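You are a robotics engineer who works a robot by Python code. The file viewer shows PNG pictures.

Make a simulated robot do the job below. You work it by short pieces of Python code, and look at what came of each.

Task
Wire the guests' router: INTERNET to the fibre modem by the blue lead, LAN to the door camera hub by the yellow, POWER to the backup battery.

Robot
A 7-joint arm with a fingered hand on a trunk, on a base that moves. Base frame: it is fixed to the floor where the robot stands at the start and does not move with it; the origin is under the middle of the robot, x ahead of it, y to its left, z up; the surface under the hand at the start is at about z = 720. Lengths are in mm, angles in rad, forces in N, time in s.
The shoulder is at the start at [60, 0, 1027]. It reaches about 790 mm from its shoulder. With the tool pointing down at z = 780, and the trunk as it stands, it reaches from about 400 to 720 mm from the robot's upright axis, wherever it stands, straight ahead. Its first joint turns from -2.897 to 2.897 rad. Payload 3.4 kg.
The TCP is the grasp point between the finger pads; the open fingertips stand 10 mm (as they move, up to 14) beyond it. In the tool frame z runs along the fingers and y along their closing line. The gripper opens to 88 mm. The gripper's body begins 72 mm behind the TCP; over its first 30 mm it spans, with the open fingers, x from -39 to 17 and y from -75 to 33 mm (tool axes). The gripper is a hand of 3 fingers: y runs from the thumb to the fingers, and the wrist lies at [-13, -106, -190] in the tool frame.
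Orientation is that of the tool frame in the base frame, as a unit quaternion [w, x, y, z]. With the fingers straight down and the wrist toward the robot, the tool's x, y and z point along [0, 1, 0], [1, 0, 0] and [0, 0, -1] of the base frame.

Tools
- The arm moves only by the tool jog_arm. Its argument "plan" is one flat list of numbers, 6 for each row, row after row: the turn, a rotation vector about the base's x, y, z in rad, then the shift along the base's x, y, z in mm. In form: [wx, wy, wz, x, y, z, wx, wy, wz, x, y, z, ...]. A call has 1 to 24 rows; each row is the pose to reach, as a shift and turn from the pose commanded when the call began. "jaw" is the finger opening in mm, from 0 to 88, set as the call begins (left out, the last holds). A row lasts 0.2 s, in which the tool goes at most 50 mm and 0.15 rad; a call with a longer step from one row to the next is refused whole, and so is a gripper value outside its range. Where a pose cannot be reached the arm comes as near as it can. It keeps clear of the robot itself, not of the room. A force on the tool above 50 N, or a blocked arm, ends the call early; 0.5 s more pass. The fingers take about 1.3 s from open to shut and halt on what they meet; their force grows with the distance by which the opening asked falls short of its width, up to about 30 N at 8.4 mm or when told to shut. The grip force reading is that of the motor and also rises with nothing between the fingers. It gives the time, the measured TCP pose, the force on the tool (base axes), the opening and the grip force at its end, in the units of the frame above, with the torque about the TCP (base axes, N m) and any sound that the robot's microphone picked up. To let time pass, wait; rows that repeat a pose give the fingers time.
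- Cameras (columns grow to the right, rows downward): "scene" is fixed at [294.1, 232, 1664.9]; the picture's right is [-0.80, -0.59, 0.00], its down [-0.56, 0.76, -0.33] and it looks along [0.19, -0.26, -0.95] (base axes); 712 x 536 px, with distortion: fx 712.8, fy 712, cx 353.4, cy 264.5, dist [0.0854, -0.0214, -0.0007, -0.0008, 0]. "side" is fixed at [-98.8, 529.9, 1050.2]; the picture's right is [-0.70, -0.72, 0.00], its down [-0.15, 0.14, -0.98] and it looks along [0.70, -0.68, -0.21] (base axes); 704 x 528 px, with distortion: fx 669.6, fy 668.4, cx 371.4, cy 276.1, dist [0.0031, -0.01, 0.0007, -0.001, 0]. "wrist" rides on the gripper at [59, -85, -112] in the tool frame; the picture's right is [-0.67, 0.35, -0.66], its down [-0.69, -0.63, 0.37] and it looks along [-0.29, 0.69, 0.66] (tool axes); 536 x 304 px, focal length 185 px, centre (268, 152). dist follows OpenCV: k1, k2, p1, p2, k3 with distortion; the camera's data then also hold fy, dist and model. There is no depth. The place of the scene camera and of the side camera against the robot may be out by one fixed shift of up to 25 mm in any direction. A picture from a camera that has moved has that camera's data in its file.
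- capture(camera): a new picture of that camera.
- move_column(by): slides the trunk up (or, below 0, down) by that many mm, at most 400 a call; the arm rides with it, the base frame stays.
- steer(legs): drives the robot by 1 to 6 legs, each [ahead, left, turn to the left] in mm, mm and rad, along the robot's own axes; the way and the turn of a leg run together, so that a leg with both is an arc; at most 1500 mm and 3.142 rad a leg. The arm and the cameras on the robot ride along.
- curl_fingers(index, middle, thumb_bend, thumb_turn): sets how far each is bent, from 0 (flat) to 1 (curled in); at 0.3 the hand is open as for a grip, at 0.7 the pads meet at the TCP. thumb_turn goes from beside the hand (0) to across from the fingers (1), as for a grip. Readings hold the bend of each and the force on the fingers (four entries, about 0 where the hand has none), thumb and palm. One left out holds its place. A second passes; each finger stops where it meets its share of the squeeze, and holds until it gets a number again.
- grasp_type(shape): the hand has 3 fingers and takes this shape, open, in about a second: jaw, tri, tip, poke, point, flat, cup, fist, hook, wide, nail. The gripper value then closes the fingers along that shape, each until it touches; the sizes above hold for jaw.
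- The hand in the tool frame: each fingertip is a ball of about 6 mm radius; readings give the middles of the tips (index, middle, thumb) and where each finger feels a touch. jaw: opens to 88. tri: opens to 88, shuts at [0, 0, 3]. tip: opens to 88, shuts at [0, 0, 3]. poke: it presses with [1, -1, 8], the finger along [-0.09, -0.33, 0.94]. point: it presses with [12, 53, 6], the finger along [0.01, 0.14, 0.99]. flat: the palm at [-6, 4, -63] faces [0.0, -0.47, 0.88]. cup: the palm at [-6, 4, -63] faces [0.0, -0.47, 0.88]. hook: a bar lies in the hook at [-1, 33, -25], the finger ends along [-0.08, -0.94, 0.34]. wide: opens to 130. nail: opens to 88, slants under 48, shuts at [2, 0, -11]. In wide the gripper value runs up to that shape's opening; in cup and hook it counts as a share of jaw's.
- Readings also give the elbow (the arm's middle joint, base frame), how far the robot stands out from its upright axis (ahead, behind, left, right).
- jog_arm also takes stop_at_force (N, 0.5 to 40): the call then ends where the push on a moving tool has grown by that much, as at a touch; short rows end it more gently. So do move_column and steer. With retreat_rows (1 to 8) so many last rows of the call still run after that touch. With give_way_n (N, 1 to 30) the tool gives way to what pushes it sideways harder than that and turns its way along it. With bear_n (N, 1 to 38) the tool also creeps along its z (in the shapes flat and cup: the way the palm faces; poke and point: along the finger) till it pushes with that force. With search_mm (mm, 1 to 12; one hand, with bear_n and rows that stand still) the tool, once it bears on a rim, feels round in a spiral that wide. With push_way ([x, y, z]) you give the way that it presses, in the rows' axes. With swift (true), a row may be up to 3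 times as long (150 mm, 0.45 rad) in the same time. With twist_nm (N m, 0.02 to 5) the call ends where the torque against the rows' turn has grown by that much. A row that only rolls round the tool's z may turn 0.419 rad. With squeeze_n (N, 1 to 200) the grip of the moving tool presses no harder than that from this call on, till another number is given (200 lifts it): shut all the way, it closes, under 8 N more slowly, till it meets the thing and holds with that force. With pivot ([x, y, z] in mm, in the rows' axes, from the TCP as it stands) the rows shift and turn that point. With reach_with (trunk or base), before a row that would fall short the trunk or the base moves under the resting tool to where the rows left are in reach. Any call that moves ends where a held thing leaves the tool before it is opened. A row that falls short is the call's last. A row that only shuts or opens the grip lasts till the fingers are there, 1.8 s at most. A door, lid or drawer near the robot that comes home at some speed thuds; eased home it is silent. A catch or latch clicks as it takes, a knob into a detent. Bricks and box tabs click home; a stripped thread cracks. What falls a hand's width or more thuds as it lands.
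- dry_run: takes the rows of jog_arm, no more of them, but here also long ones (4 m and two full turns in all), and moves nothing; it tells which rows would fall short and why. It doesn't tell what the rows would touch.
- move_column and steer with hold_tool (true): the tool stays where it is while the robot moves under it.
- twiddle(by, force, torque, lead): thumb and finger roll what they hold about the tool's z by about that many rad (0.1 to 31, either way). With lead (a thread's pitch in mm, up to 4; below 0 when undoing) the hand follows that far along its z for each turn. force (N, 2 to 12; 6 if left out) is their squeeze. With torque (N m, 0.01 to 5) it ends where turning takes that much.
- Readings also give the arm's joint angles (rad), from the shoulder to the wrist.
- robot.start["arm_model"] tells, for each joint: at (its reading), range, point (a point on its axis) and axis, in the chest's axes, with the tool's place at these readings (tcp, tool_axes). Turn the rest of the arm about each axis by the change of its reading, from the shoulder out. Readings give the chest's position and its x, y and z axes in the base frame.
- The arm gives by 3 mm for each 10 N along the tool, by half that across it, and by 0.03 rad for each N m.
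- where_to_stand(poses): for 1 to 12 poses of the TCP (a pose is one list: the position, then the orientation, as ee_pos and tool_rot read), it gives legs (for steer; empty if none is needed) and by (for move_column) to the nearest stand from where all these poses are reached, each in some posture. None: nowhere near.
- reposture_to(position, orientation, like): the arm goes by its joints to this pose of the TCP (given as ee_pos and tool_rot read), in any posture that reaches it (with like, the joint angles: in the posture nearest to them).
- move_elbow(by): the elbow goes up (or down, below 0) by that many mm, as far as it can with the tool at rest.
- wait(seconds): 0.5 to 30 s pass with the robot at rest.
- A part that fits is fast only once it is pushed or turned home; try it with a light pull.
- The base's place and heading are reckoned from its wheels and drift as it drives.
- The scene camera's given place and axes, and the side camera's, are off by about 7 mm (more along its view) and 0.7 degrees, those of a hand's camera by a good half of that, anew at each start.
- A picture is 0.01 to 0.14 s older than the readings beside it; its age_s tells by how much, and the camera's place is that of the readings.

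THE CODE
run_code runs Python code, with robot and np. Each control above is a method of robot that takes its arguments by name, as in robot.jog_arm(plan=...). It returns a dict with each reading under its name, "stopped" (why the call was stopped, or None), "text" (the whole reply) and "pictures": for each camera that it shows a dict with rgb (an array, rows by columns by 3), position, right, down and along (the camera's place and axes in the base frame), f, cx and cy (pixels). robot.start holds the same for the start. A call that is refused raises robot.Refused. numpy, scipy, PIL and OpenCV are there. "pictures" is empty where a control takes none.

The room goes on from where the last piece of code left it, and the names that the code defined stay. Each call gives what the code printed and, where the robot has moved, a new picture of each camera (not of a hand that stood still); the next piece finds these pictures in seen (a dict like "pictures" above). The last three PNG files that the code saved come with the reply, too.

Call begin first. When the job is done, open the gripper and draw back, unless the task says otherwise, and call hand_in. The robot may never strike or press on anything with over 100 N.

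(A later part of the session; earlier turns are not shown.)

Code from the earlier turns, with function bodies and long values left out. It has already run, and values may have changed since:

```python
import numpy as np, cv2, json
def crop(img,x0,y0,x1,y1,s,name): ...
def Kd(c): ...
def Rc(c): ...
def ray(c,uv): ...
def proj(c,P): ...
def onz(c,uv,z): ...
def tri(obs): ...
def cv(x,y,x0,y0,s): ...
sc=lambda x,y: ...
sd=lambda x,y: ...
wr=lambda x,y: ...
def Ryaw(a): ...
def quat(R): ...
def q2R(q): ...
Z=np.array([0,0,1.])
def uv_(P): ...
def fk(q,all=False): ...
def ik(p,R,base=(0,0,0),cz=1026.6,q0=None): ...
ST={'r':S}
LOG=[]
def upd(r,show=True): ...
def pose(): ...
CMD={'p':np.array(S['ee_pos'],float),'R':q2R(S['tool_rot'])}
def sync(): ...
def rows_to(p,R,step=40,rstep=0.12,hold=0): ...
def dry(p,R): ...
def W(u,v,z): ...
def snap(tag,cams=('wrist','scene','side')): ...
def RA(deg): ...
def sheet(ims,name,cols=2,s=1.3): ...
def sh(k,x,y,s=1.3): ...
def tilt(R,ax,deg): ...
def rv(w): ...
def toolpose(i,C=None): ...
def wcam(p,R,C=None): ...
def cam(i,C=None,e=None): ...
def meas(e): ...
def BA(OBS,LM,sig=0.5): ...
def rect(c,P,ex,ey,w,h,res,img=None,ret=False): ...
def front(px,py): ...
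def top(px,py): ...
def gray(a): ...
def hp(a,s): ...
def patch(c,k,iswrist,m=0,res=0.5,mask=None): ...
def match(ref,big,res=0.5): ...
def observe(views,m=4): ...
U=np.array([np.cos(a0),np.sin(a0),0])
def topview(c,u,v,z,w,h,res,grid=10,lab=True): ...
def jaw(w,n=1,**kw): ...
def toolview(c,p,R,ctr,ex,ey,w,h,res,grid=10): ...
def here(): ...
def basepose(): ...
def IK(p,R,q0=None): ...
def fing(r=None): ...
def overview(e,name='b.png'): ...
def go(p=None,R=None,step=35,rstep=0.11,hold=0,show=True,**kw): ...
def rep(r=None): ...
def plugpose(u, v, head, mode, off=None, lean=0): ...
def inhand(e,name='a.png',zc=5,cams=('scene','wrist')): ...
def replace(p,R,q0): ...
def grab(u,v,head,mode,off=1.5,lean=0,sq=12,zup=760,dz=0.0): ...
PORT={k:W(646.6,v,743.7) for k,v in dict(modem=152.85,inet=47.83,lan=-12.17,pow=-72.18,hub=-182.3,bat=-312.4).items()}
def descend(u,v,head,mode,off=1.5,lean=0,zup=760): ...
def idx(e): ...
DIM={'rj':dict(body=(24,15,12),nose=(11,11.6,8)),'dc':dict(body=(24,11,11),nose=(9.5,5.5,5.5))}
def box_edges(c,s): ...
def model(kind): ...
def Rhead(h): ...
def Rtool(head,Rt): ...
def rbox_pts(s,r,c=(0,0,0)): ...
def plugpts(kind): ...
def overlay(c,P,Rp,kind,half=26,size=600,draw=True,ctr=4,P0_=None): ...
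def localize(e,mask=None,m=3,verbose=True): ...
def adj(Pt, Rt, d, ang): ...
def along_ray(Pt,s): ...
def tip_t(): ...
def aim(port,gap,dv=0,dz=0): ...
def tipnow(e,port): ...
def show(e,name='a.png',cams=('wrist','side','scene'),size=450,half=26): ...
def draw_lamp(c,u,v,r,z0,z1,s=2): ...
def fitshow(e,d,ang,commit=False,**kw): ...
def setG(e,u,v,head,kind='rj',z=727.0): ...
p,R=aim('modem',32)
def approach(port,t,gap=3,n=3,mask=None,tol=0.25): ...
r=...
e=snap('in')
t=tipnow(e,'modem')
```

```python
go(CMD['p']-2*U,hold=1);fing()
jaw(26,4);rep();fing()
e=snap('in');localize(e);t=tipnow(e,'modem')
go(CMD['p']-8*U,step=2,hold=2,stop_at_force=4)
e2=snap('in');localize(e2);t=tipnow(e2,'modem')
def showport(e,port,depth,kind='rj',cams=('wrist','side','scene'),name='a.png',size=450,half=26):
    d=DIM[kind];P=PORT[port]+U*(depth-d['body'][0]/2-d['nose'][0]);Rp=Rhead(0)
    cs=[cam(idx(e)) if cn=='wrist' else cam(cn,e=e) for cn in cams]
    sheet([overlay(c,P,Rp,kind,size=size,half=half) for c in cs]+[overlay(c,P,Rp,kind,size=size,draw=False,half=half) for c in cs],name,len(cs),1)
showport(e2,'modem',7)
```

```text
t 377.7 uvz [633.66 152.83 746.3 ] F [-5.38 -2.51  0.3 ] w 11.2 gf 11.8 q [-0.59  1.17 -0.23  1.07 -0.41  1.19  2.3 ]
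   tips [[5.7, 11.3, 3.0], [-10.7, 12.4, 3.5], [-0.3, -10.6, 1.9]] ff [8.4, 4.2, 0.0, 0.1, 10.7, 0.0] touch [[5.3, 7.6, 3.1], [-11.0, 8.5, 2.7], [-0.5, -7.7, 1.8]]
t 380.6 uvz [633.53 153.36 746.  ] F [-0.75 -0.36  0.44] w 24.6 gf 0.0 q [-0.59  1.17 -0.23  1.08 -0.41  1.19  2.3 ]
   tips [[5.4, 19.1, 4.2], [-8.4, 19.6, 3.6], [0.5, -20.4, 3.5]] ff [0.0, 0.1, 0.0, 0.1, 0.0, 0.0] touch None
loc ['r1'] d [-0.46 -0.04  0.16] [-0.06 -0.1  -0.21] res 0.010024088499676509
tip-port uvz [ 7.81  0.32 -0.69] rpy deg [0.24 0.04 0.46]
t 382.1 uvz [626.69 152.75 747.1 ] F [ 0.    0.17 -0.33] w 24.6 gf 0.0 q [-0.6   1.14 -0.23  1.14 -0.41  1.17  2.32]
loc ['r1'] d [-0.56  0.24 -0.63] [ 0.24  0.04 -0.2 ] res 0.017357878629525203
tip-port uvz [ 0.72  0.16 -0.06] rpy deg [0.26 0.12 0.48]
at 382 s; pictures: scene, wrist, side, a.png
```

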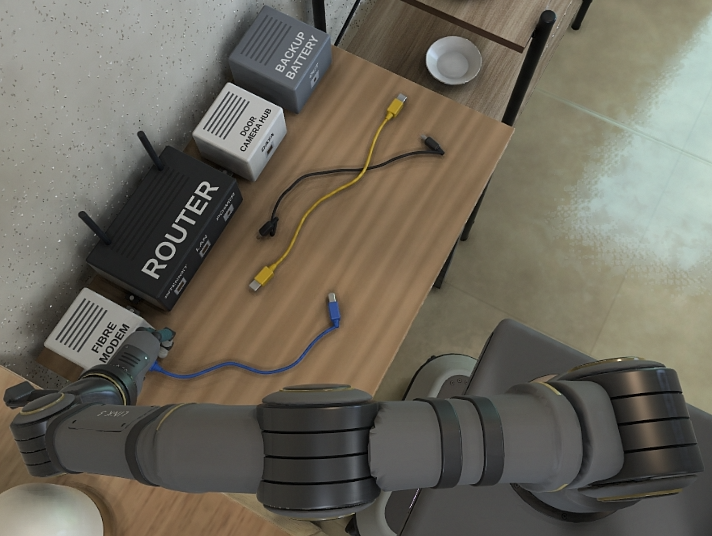

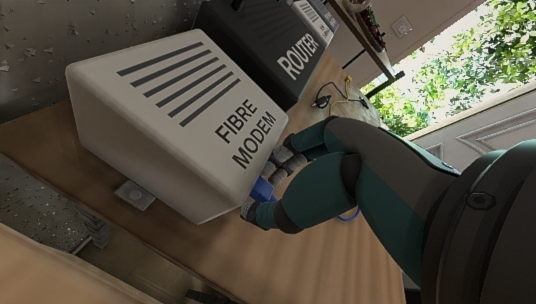

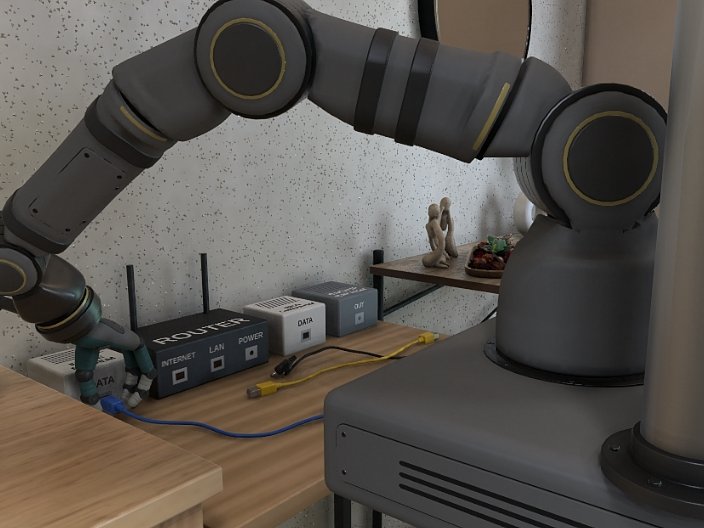

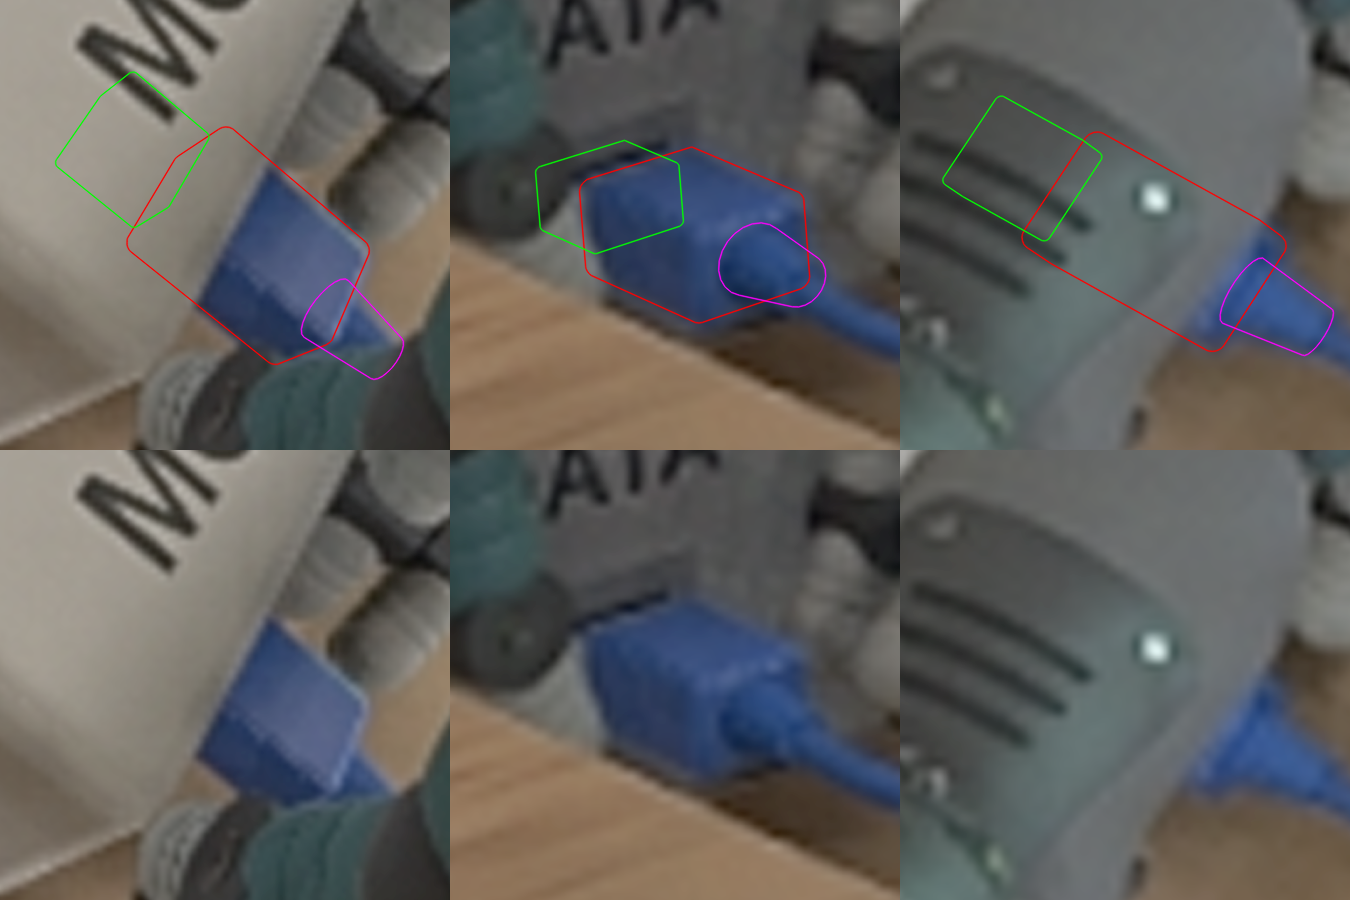

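```python
def pushin(n=5,step=1.5,lim=16):
    for k in range(n):
        r=go(CMD['p']+step*U,step=step/2,hold=2,stop_at_force=lim);fing()
        extra=[l for l in r['text'].split('\n') if ':' not in l or l.split(':')[0] not in ('t','ee_pos','tool_rot','wrist_force','mean force','moment','grip_width','gripper_force','shape','bend','finger forces','fingertips','touch','joint angles','elbow',"joints allow a turn about the tool's z of",'trunk travel left (down, up)','robot x, y, heading','stands out','chest position','chest axes')]
        if extra: print('  >>',extra)
        F=uv_(np.array(r.get('mean force',r['wrist_force'])))
        if r['stopped'] or -F[0]>lim or any('click' in x for x in extra): break
    return r
go(CMD['p']-1.5*U,hold=1)
r=jaw(0,4,squeeze_n=15);rep();fing()
r=pushin(7)
e=snap('in');localize(e);showport(e,'modem',11)
```

```text
t 382.6 uvz [625.44 153.22 747.8 ] F [0.24 0.27 0.4 ] w 24.6 gf 0.1 q [-0.61  1.13 -0.23  1.15 -0.42  1.16  2.33]
t 383.9 uvz [625.69 152.79 747.8 ] F [-0.27 -0.19  0.39] w 8.1 gf 15.5 q [-0.61  1.14 -0.23  1.15 -0.41  1.16  2.32]
   tips [[5.2, 11.1, 3.9], [-10.5, 12.0, 2.6], [0.4, -9.7, 3.7]] ff [10.9, 4.1, 0.0, 0.0, 14.9, 0.0] touch [[5.0, 8.2, 4.3], [-7.2, 8.1, 2.0], [0.2, -6.0, 2.6]]
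t 384.9 uvz [623.87 153.53 747.  ] F [-3.01 -1.04  0.58] w 8.1 gf 15.1 q [-0.61  1.14 -0.23  1.14 -0.41  1.17  2.32]
   tips [[4.1, 11.5, 3.9], [-9.2, 11.8, 2.5], [-0.9, -9.9, 3.0]] ff [11.1, 5.3, 0.1, 0.0, 15.0, 0.1] touch [[4.5, 8.7, 3.2], [-8.4, 8.6, 3.5], [-1.1, -7.2, 3.2]]
t 385.9 uvz [625.75 151.77 747.7 ] F [-6.12 -1.35  0.9 ] w 8.1 gf 14.8 q [-0.6   1.15 -0.23  1.13 -0.41  1.18  2.32]
   tips [[4.1, 11.5, 3.9], [-9.9, 11.9, 2.4], [-0.9, -9.9, 3.0]] ff [11.0, 6.5, 0.0, 0.1, 15.1, 0.1] touch [[4.8, 7.6, 3.7], [-7.8, 8.9, 2.8], [-0.5, -7.2, 2.6]]
t 387.1 uvz [626.28 151.9  747.1 ] F [-8.71 -1.53  1.03] w 8.1 gf 14.8 q [-0.6   1.15 -0.23  1.12 -0.41  1.18  2.31]
   tips [[4.1, 11.5, 3.9], [-9.9, 11.9, 2.4], [-3.0, -9.9, 3.3]] ff [10.9, 6.9, 0.0, 0.0, 15.2, 0.0] touch [[4.2, 7.2, 4.2], [-9.1, 9.1, 2.8], [-1.8, -6.9, 3.1]]
t 388.1 uvz [625.86 151.05 746.6 ] F [-11.71  -1.68   1.73] w 7.9 gf 15.0 q [-0.6   1.16 -0.23  1.11 -0.41  1.18  2.31]
!! off by [-5.25 -1.95 -2.  ] 0.003996179919607192
   tips [[4.1, 11.5, 3.9], [-9.9, 11.9, 2.4], [-2.2, -10.8, 2.8]] ff [10.6, 6.8, 0.1, 0.0, 15.2, 0.0] touch [[4.7, 8.1, 4.0], [-9.2, 8.4, 2.7], [-1.8, -7.1, 2.5]]
t 389.1 uvz [627.95 151.58 747.2 ] F [-12.7   -1.29   0.52] w 7.8 gf 14.3 q [-0.59  1.16 -0.23  1.11 -0.41  1.19  2.31]
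!! off by [-4.67 -1.42 -1.4 ] 0.003996179919607192
   tips [[4.1, 11.5, 3.9], [-9.9, 11.9, 2.4], [-2.2, -10.8, 2.8]] ff [10.5, 6.5, 0.0, 0.1, 15.5, 0.0] touch [[4.1, 8.3, 3.2], [-9.8, 8.3, 2.6], [-1.4, -7.2, 3.2]]
t 390.1 uvz [630.37 152.36 746.9 ] F [-9.58 -0.95  1.4 ] w 7.8 gf 14.7 q [-0.59  1.17 -0.23  1.09 -0.41  1.19  2.3 ] heard: snap
!! off by [-3.74 -0.64 -1.7 ] 0.003996179919607192
   tips [[4.1, 11.5, 3.9], [-9.3, 11.7, 3.4], [-0.7, -12.1, 2.3]] ff [10.9, 6.2, 0.0, 0.0, 15.5, 0.0] touch [[4.6, 8.1, 3.8], [-8.3, 7.9, 3.3], [-1.4, -7.5, 2.5]]
  >> ['heard: snap']
t 391.3 uvz [630.78 152.41 747.2 ] F [-9.91 -1.59  0.8 ] w 7.9 gf 15.1 q [-0.59  1.17 -0.23  1.09 -0.41  1.19  2.3 ]
!! off by [-4.83 -0.59 -1.4 ] 0.003996179919607192
   tips [[4.1, 11.5, 3.9], [-9.3, 11.7, 3.4], [-0.7, -12.1, 2.3]] ff [10.8, 6.3, 0.1, 0.0, 15.6, 0.0] touch [[4.5, 8.1, 4.4], [-8.8, 7.6, 3.7], [-0.5, -6.4, 3.0]]
loc ['r1'] d [ 0.5  -0.1   0.22] [-0.08  0.04  0.2 ] res 0.010892551075997403
at 391 s; pictures: scene, wrist, side, a.png
```

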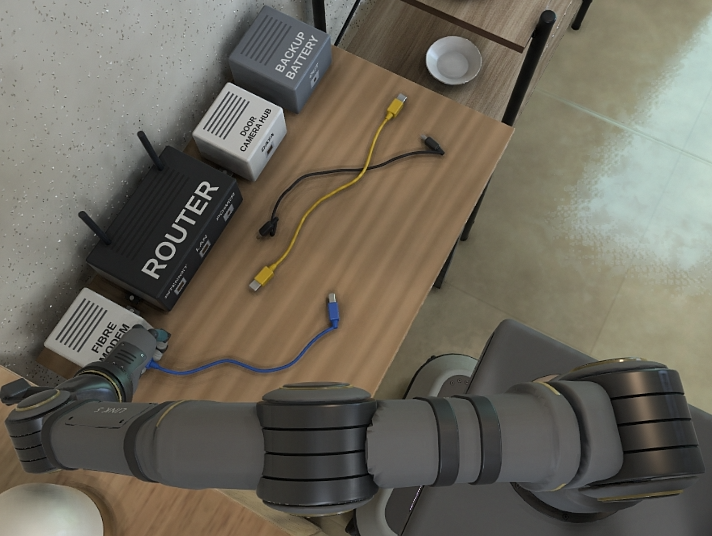

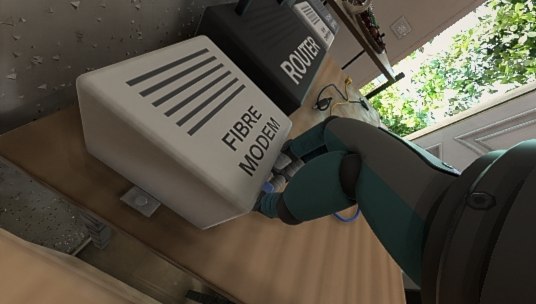

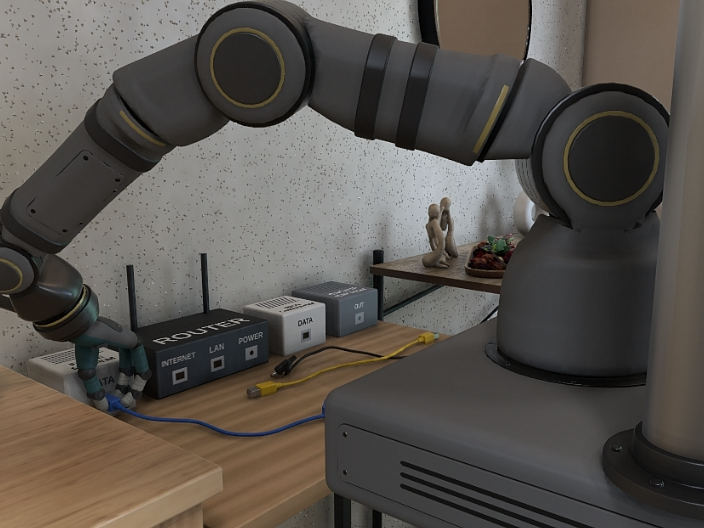

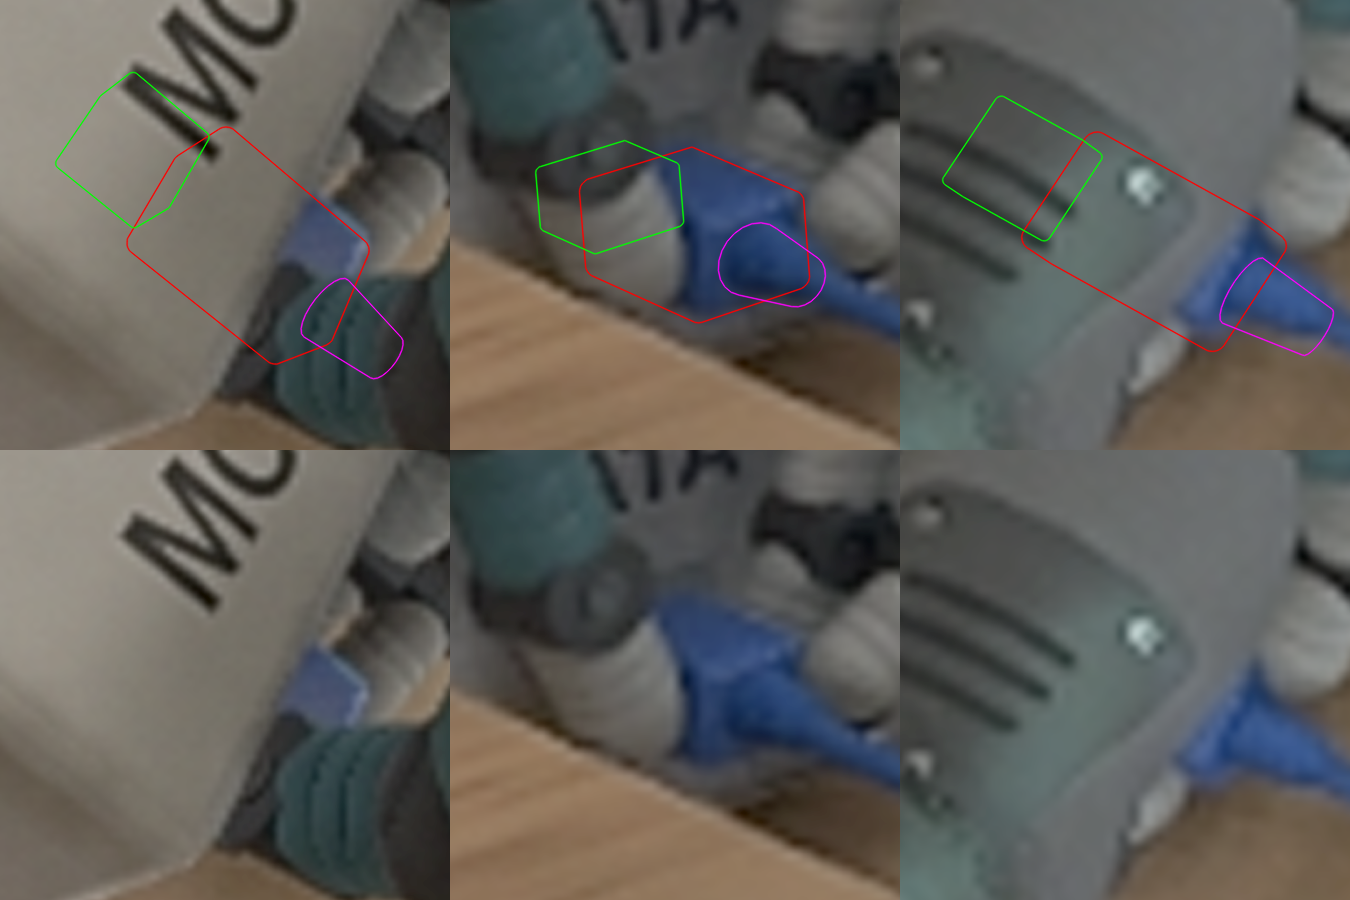

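```python
def rep(r=None):
    r=r or ST['r'];snd=[l for l in r['text'].split('\n') if any(s in l.lower() for s in ('heard','short by','slid','left the'))]
    print('t',r['t'],'uvz',uv_(np.array(r['ee_pos'])),'F',uv_(np.array(r.get('mean force',r['wrist_force']))),'w',r['grip_width'],'gf',r['gripper_force'],*snd)
def Fu(): r=ST['r'];return uv_(np.array(r.get('mean force',r['wrist_force'])))[0]
r=pushin(2,lim=15)
def pulltest(lim=2.5):
    for k in range(12):
        go(CMD['p']-(1.5 if Fu()<-3 else 1.0)*U,hold=2)
        if Fu()>lim: break
pulltest();fing()
go(CMD['p']+1.2*U,hold=2)
jaw(28,4);rep()
go(CMD['p']-20*U+3*Z,step=3,hold=2,stop_at_force=4)
e=snap('in');localize(e);showport(e,'modem',12)
```

```text
t 392.2 uvz [632.77 153.66 747.5 ] F [-13.44  -0.63   1.29] w 8.6 gf 15.0
!! off by [-4.35  0.66 -1.1 ] 0.003996179919607192
   tips [[4.1, 11.5, 3.9], [-9.3, 11.7, 3.4], [-1.4, -11.1, 1.9]] ff [10.9, 5.3, 0.0, 0.0, 15.7, 0.0] touch [[4.1, 8.4, 3.0], [-9.0, 8.4, 3.5], [-1.0, -6.8, 3.1]]
t 393.4 uvz [632.96 152.83 748.3 ] F [-15.23  -0.94   1.67] w 8.1 gf 14.5
!! off by [-5.66 -0.17 -0.3 ] 0.006313006052889319
   tips [[4.1, 11.5, 3.9], [-10.1, 9.7, 3.3], [-1.7, -11.2, 3.3]] ff [10.6, 5.1, 0.0, 0.1, 15.2, 0.1] touch [[4.1, 8.0, 3.2], [-10.2, 7.4, 3.2], [-0.9, -6.7, 2.8]]
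t 394.1 uvz [632.67 152.97 748.4 ] F [-12.63  -0.8    1.76] w 7.6 gf 15.3
!! off by [-4.44 -0.03 -0.2 ] 0.0048901826789509144
t 394.8 uvz [632.9  153.14 749.2 ] F [-10.02  -0.76   1.86] w 7.6 gf 15.1
t 395.5 uvz [630.57 153.85 746.9 ] F [-7.2 -0.5  1.6] w 7.6 gf 14.9
!! off by [-3.54  0.85 -1.7 ] 0.002827134918758827
t 396.2 uvz [630.29 153.99 746.9 ] F [-5.76 -0.07  1.75] w 7.6 gf 14.7
t 396.9 uvz [629.78 153.96 748.2 ] F [-3.4   0.27  1.38] w 7.5 gf 15.1
t 397.6 uvz [629.72 152.75 747.2 ] F [-0.25 -0.1   0.89] w 7.5 gf 14.4
t 398.3 uvz [629.87 153.14 748.5 ] F [3.41 0.29 0.79] w 7.0 gf 15.4
   tips [[4.4, 11.0, 3.7], [-9.0, 10.7, 2.6], [1.2, -10.8, 2.9]] ff [10.8, 3.2, 0.0, 0.1, 14.6, 0.1] touch [[4.4, 7.7, 3.4], [-6.1, 8.0, 2.7], [0.5, -6.8, 2.8]]
t 399.2 uvz [630.27 153.08 748.5 ] F [0.47 0.13 1.26] w 7.0 gf 15.1
t 401.0 uvz [630.37 153.07 748.  ] F [-0.05  0.1   0.49] w 30.2 gf 0.1
t 403.0 uvz [609.44 152.73 750.1 ] F [-0.06 -0.3   0.16] w 29.6 gf 0.0
loc ['m1', 'r1', 'r2'] d [ 0.55 -0.29  0.03] [0.22 0.08 0.09] res 0.04963752451214987
at 403 s; pictures: scene, wrist, side, a.png
```

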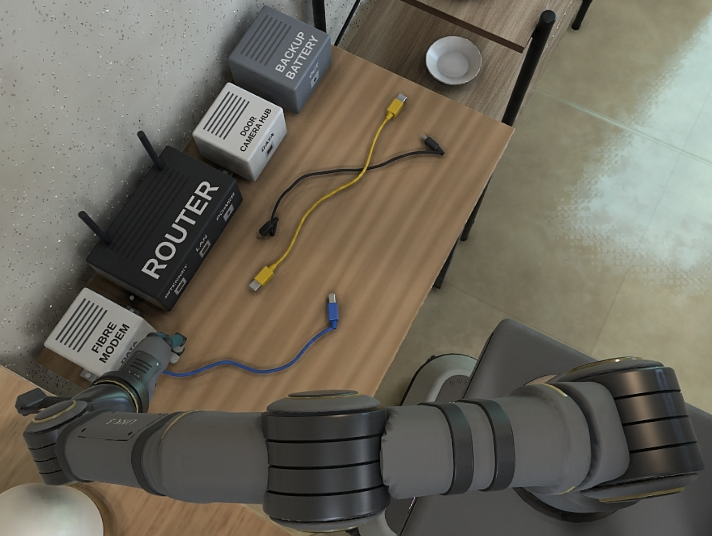

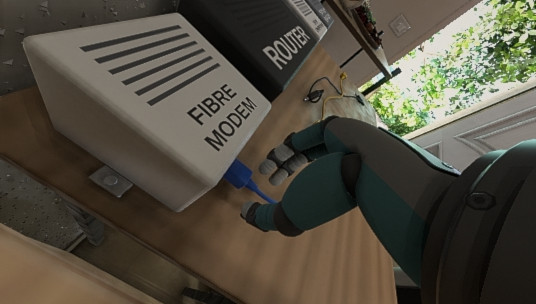

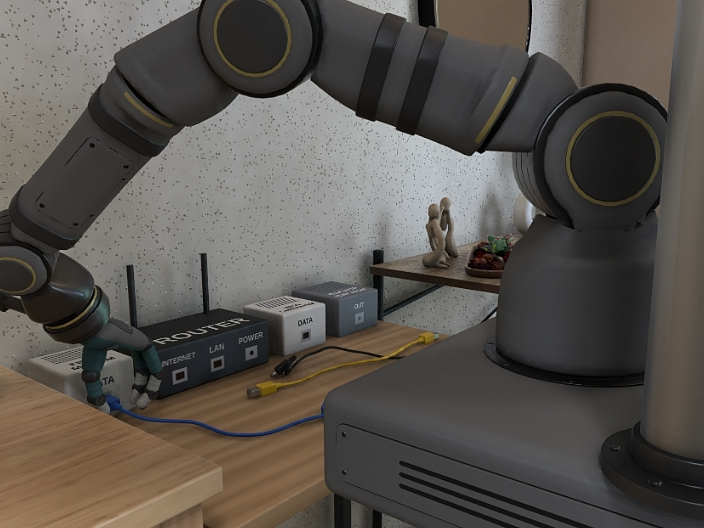

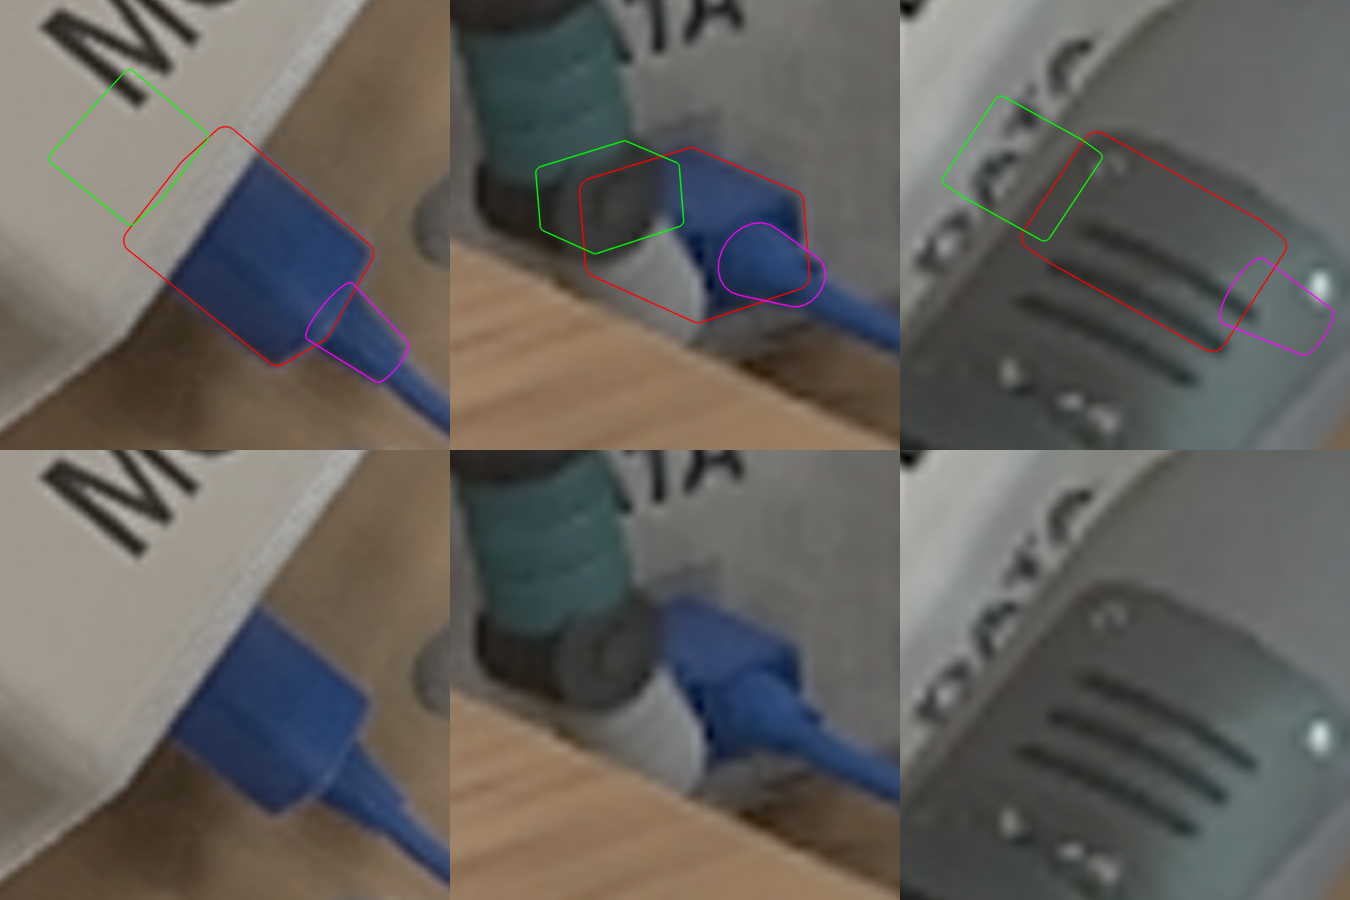

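```python
go(W(600,150,800),step=10,show=False)
go(W(520,60,830),RA(-90),step=20,show=False)
go(W(470,-10,790),RA(-120),step=15,hold=2)
e=snap('x');i=len(LOG)-1;print(e['q'])
sheet([topview(cam('scene',e=LOG[i-1]),470,-20,729,80,70,0.125),topview(cam(i),470,-20,729,80,70,0.125)],'a.png',2,1)
```

```text
t 408.4 uvz [469.77 -10.8  788.6 ] F [-0.04 -0.07 -0.42] w 29.6 gf 0.0
[-0.53  0.65 -0.41  1.97 -0.29  1.01  2.48]
at 408 s; pictures: scene, wrist, side, a.png
```

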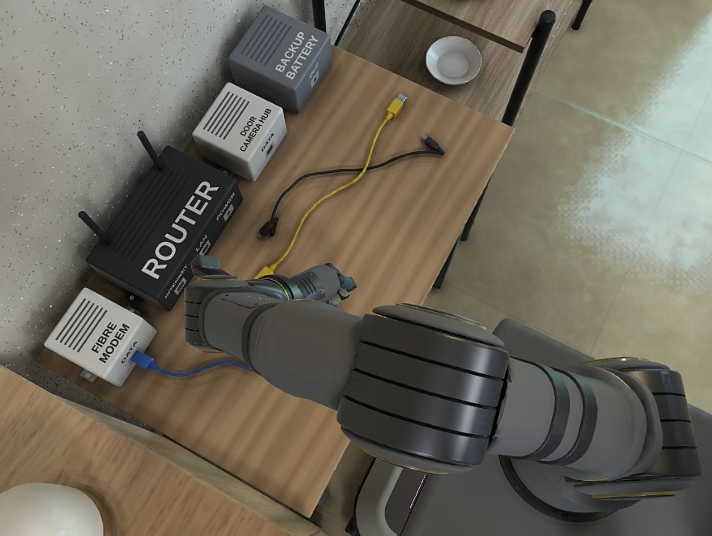

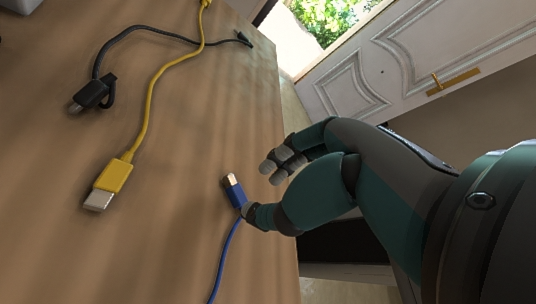

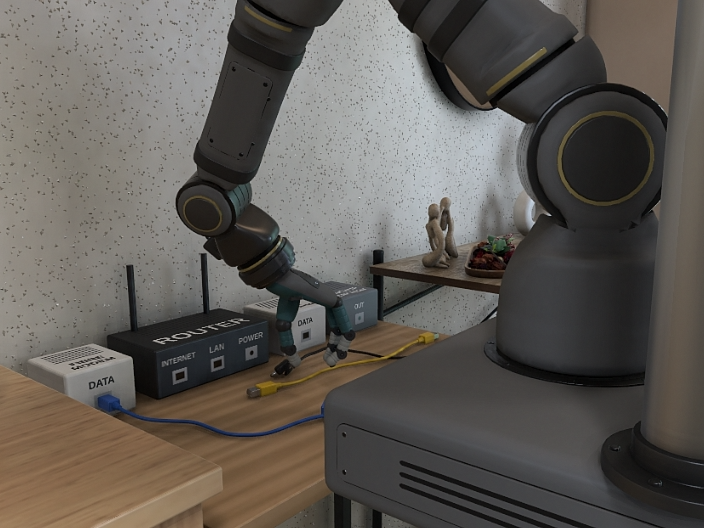

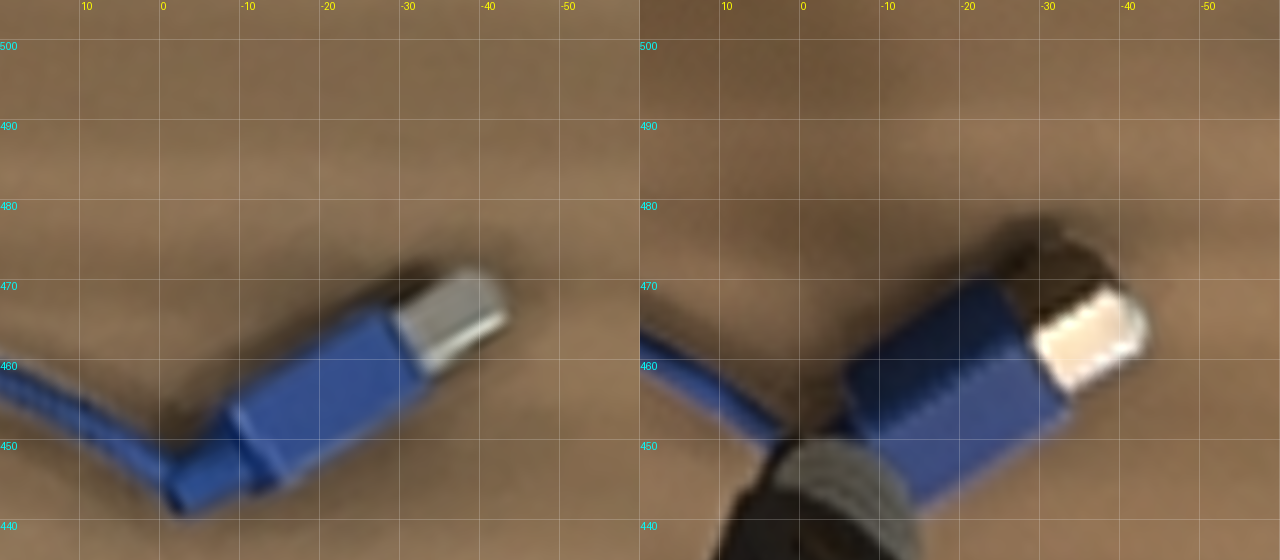

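```python
jaw(60,4)
h=-60;dpl=Rhead(h)[:,0];lpl=Rhead(h)[:,1]
Pc0=W(454.5,-20.5,0)
p,R=plugpose(454.5,-20.5,h,'B',off=-2)
print(uv_(R[:,1]),ST['r']['fingertips'])
ty=np.mean(np.array(ST['r']['fingertips'])[:2,1])
# fingers 4 mm clear of the plug's near face
start=p+R[:,1]*(5.8+6+4-ty)
go(start+770*Z,R,hold=1,show=False)
r=go(start+738*Z,step=4,stop_at_force=3,hold=1)
e1=snap('x')
r=go(start-R[:,1]*18+738*Z,step=2,stop_at_force=3,hold=1);fing()
e2=snap('x')
go(CMD['p']+R[:,1]*5+35*Z,step=6,hold=2)
e=snap('x')
sheet([topview(cam(idx(x)),465,-15,729,80,70,0.18) for x in (e1,e2,e)],'a.png',3,1)
```

```text
[-0.87 -0.5  -0.  ] [[5.3, 36.2, 3.3], [-10.4, 36.9, 2.4], [0.2, -37.1, 2.2]]
t 413.5 uvz [474.05 -12.78 737.6 ] F [-0.13 -0.99 -0.6 ] w 57.8 gf 0.1
t 415.7 uvz [488.95  -4.67 736.9 ] F [-0.13 -0.19 -0.3 ] w 57.9 gf 0.1
   tips [[5.3, 36.2, 3.3], [-10.4, 36.9, 2.4], [0.2, -37.1, 2.2]] ff [0.0, 0.1, 0.0, 0.0, 0.0, 0.0] touch None
t 417.6 uvz [484.19  -5.55 771.5 ] F [-0.13 -0.36  0.03] w 57.9 gf 0.1
at 418 s; pictures: scene, wrist, side, a.png
```

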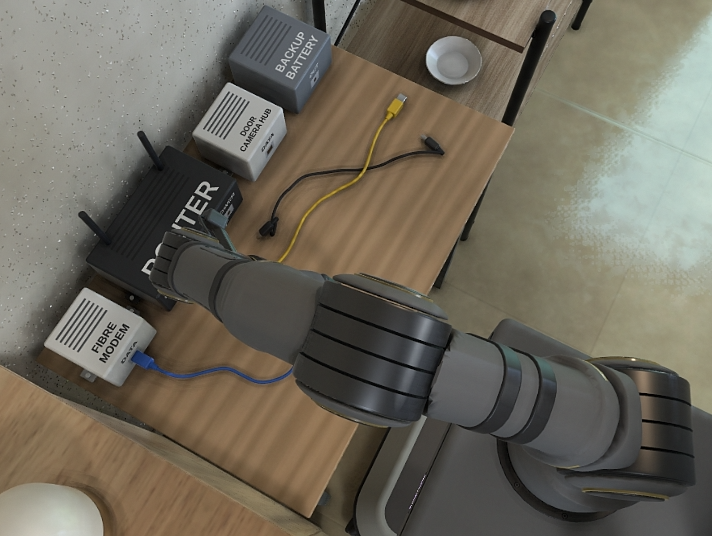

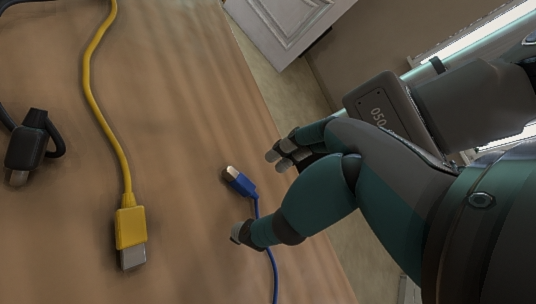

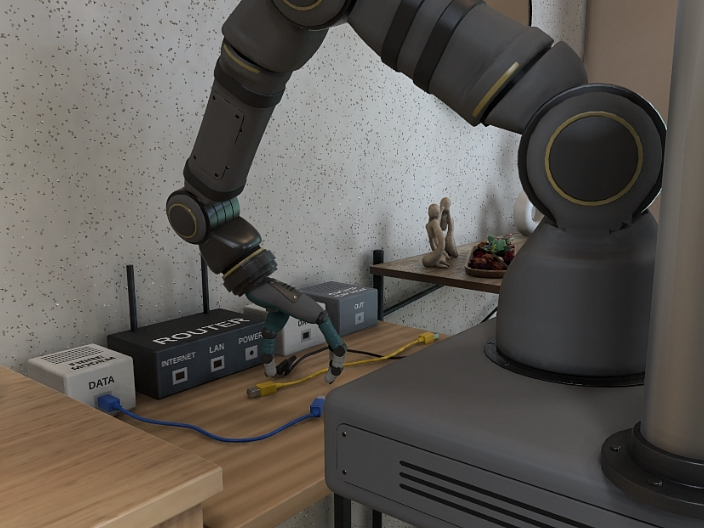

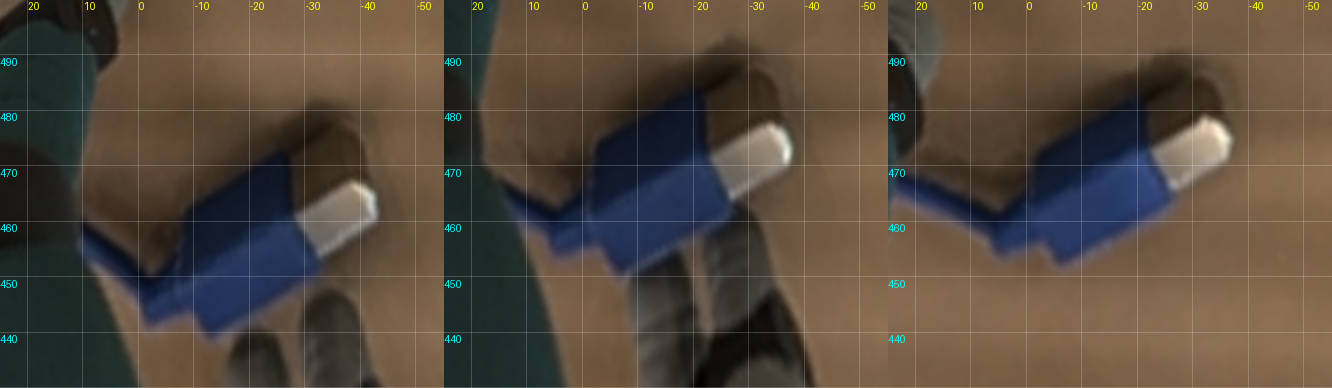

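```python
sheet([topview(cam(idx(x)),465,-15,736,60,50,0.1) for x in (e2,e)],'a.png',2,1)
```

```text
at 418 s; pictures: a.png
```

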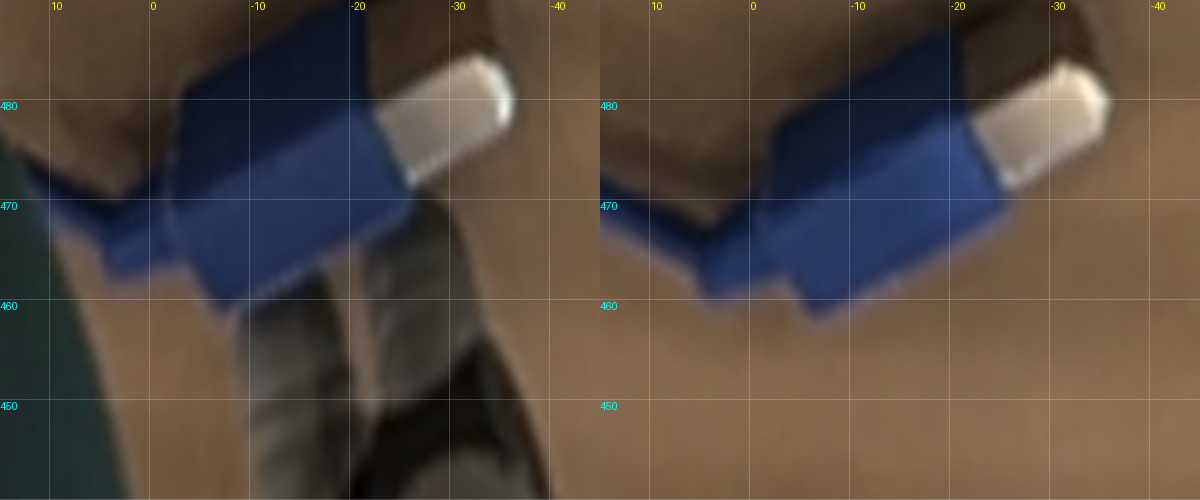

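```python
p,R=plugpose(468.7,-14.2,-63,'B',off=-2)
start=p+R[:,1]*(-3-ty)
go(start+756*Z,R,hold=1,show=False)
r=go(start+741*Z,step=1,stop_at_force=1.5);fing()
e1=snap('x')
rows=[np.r_[0,0,0,-R[:,1]*k] for k in np.linspace(1,20,16)]
r=upd(robot.jog_arm(plan=[float(x) for x in np.concatenate(rows)],bear_n=2.0),False);sync();rep();fing();print(r['stopped'])
e2=snap('x')
go(CMD['p']+35*Z,step=6,hold=2)
e=snap('x')
sheet([topview(cam(idx(x)),475,-10,732,80,70,0.18) for x in (e1,e2,e)],'a.png',3,1)
```

```text
STOP: stopped in row 12: the force on the tool changed by as much as was asked; the commanded pose now lies on the row's line, as far along as the tool got
t 421.2 uvz [505.04   1.06 744.3 ] F [ 0.2  -0.03  1.7 ] w 58.4 gf 0.1
   tips [[5.3, 36.2, 3.3], [-9.1, 36.4, 2.7], [0.2, -37.1, 2.2]] ff [0.1, 0.8, 0.1, 0.1, 0.1, 0.0] touch [None, [-8.3, 36.2, 10.2], None]
t 424.7 uvz [522.35   9.86 739.3 ] F [0.26 1.18 0.3 ] w 58.9 gf 0.1
   tips [[5.3, 36.2, 3.3], [-10.1, 37.1, 3.7], [0.2, -37.1, 2.2]] ff [0.0, 0.0, 0.0, 0.0, 0.0, 0.1] touch None
None
t 426.4 uvz [521.71   8.83 774.  ] F [-0.21  0.1   0.22] w 58.9 gf 0.2
at 426 s; pictures: scene, wrist, side, a.png
```

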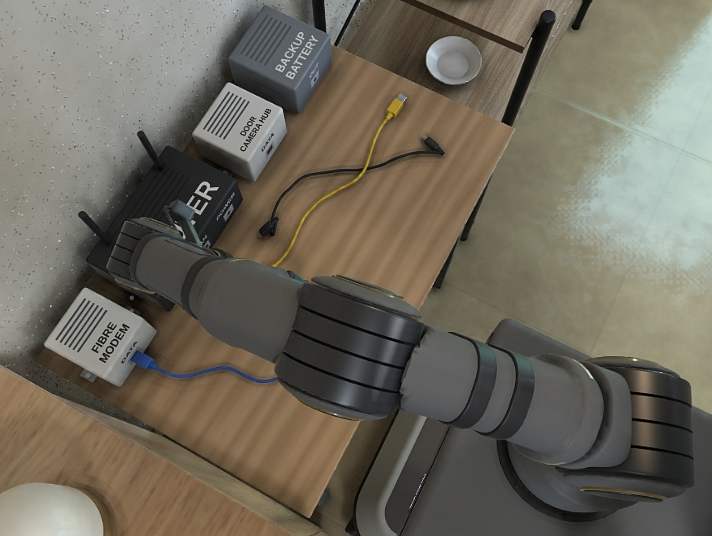

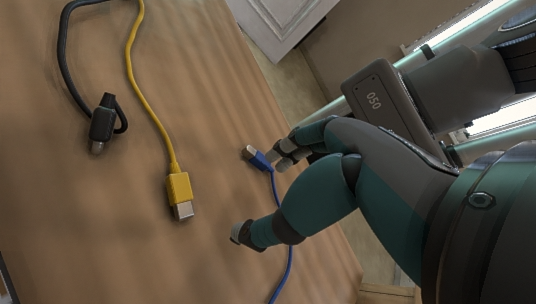

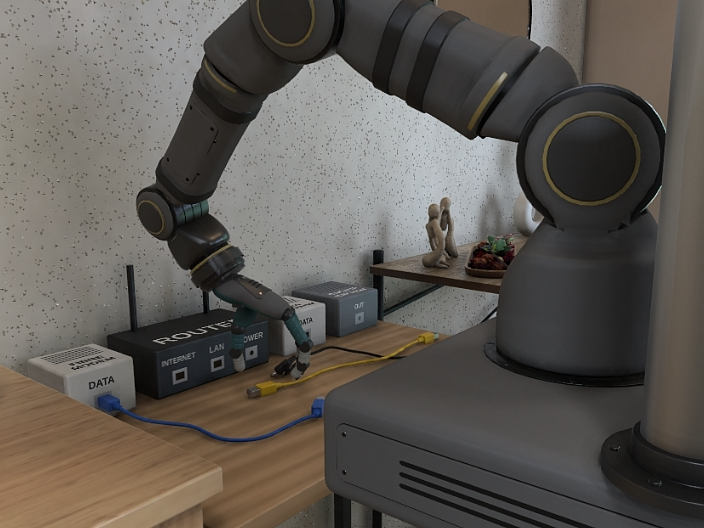

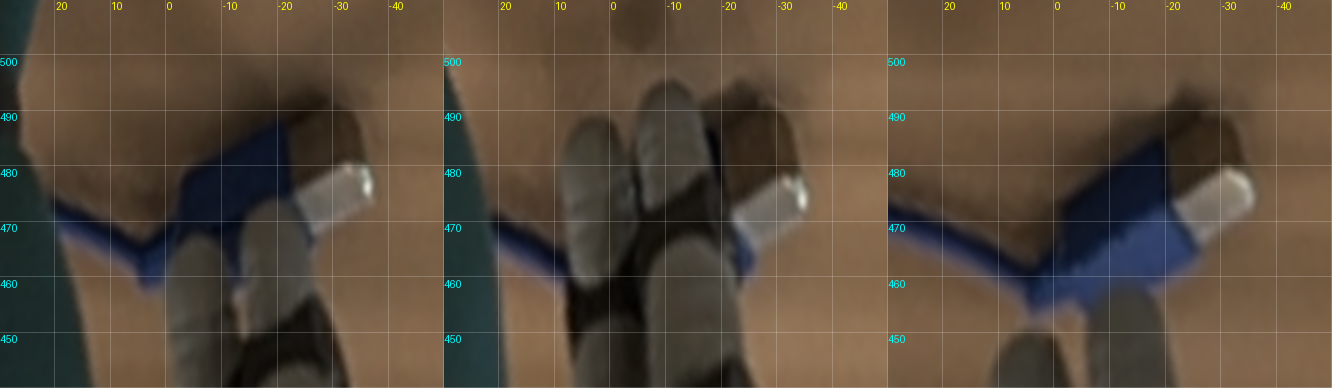

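```python
def path(pts_,R=None,**kw):
    rows=[np.r_[0,0,0,np.array(q)-CMD['p']] for q in pts_]
    r=upd(robot.jog_arm(plan=[float(x) for x in np.concatenate(rows)],**kw),False)
    if r['stopped']: print('STOP',r['stopped']);sync()
    else: CMD['p']=np.array(pts_[-1],float)
    rep();return r
p,R=plugpose(468.7,-14.2,-63,'B',off=-2)
f=-R[:,1]
def tcp(a,hh): return p+f*(5.75+a)+f*ty+Z*(721.3+hh+3)   # ball centre a ahead of the pivot edge, hh over the table
go(tcp(-22,45),R,hold=1,show=False)
r=go(tcp(-22,7.2),step=4,stop_at_force=3,hold=1)
go(tcp(-16.5,7.2),step=1,hold=1)
e1=snap('x')
arc=[]
for th in np.radians(np.linspace(4,60,15)):
    a,b=-16.5,7.2+6.3*th
    arc.append(tcp(a*np.cos(th)+b*np.sin(th)+1.5*th,-a*np.sin(th)+b*np.cos(th)))
path(arc+[arc[-1]]*2,stop_at_force=4)
e2=snap('x')
go(CMD['p']+25*Z,step=6,hold=2)
e=snap('x')
sheet([topview(cam(idx(x)),475,-10,732,80,70,0.18) for x in (e1,e2,e)],'a.png',3,1)
```

```text
t 430.0 uvz [487.94  -6.96 730.7 ] F [0.66 0.42 0.4 ] w 58.9 gf 0.1
t 431.5 uvz [492.7   -3.76 730.1 ] F [-0.4   0.05  0.6 ] w 58.9 gf 0.1
t 435.1 uvz [512.17   4.55 744.7 ] F [ 0.17  0.21 -0.08] w 58.9 gf 0.1
t 436.6 uvz [512.4    5.53 770.5 ] F [-0.11  0.46 -0.09] w 58.9 gf 0.0
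at 437 s; pictures: scene, wrist, side, a.png
```

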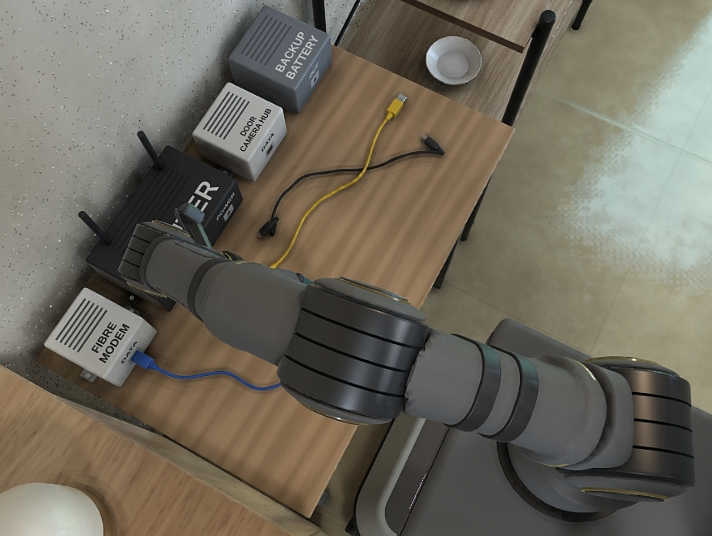

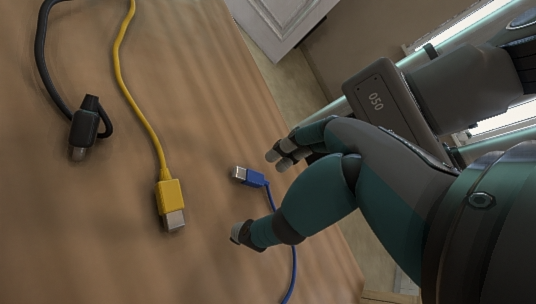

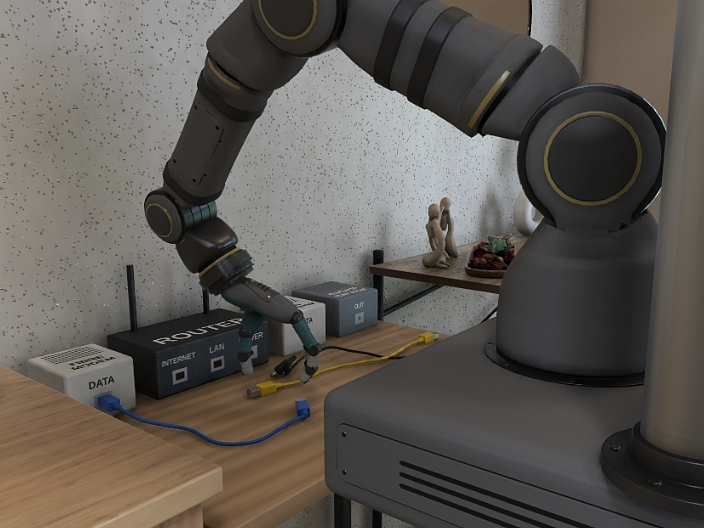

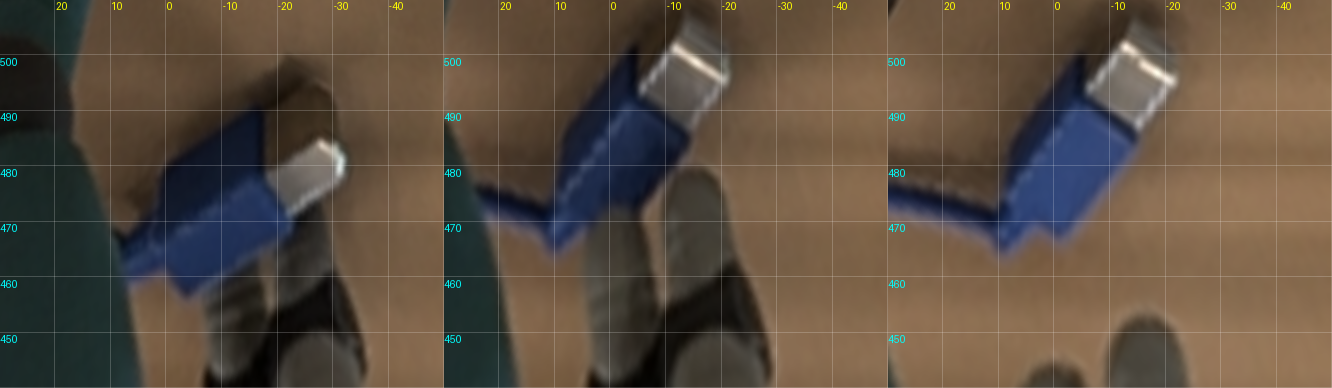

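```python
def check(e,u,v,z=732.5,name='a.png',w=60):
    i=idx(e)
    sheet([topview(cam(i),u,v,z,w,50,0.1),toolview(cam(i),*toolpose(i),[0,0,-2.5],[-1,0,0],[0,-1,0],w,50,0.1)],name,2,1)
jaw(29,4)
e0=descend(480.5,-3,-35,'B',off=1,lean=4)
check(e0,480,-3)
```

```text
STOP: stopped in row 9: the force on the tool changed by as much as was asked; the commanded pose now lies on the row's line, as far along as the tool got
t 443.7 uvz [481.65  -3.4  730.5 ] F [-0.85  0.42  0.9 ] w 27.2 gf 0.2
   tips [[5.1, 19.6, 4.2], [-9.4, 20.2, 2.5], [0.3, -21.7, 3.0]] ff [0.1, 1.0, 0.1, 0.0, 0.0, 0.1] touch [None, [-12.8, 18.1, 9.9], None]
at 444 s; pictures: scene, wrist, side, a.png
```

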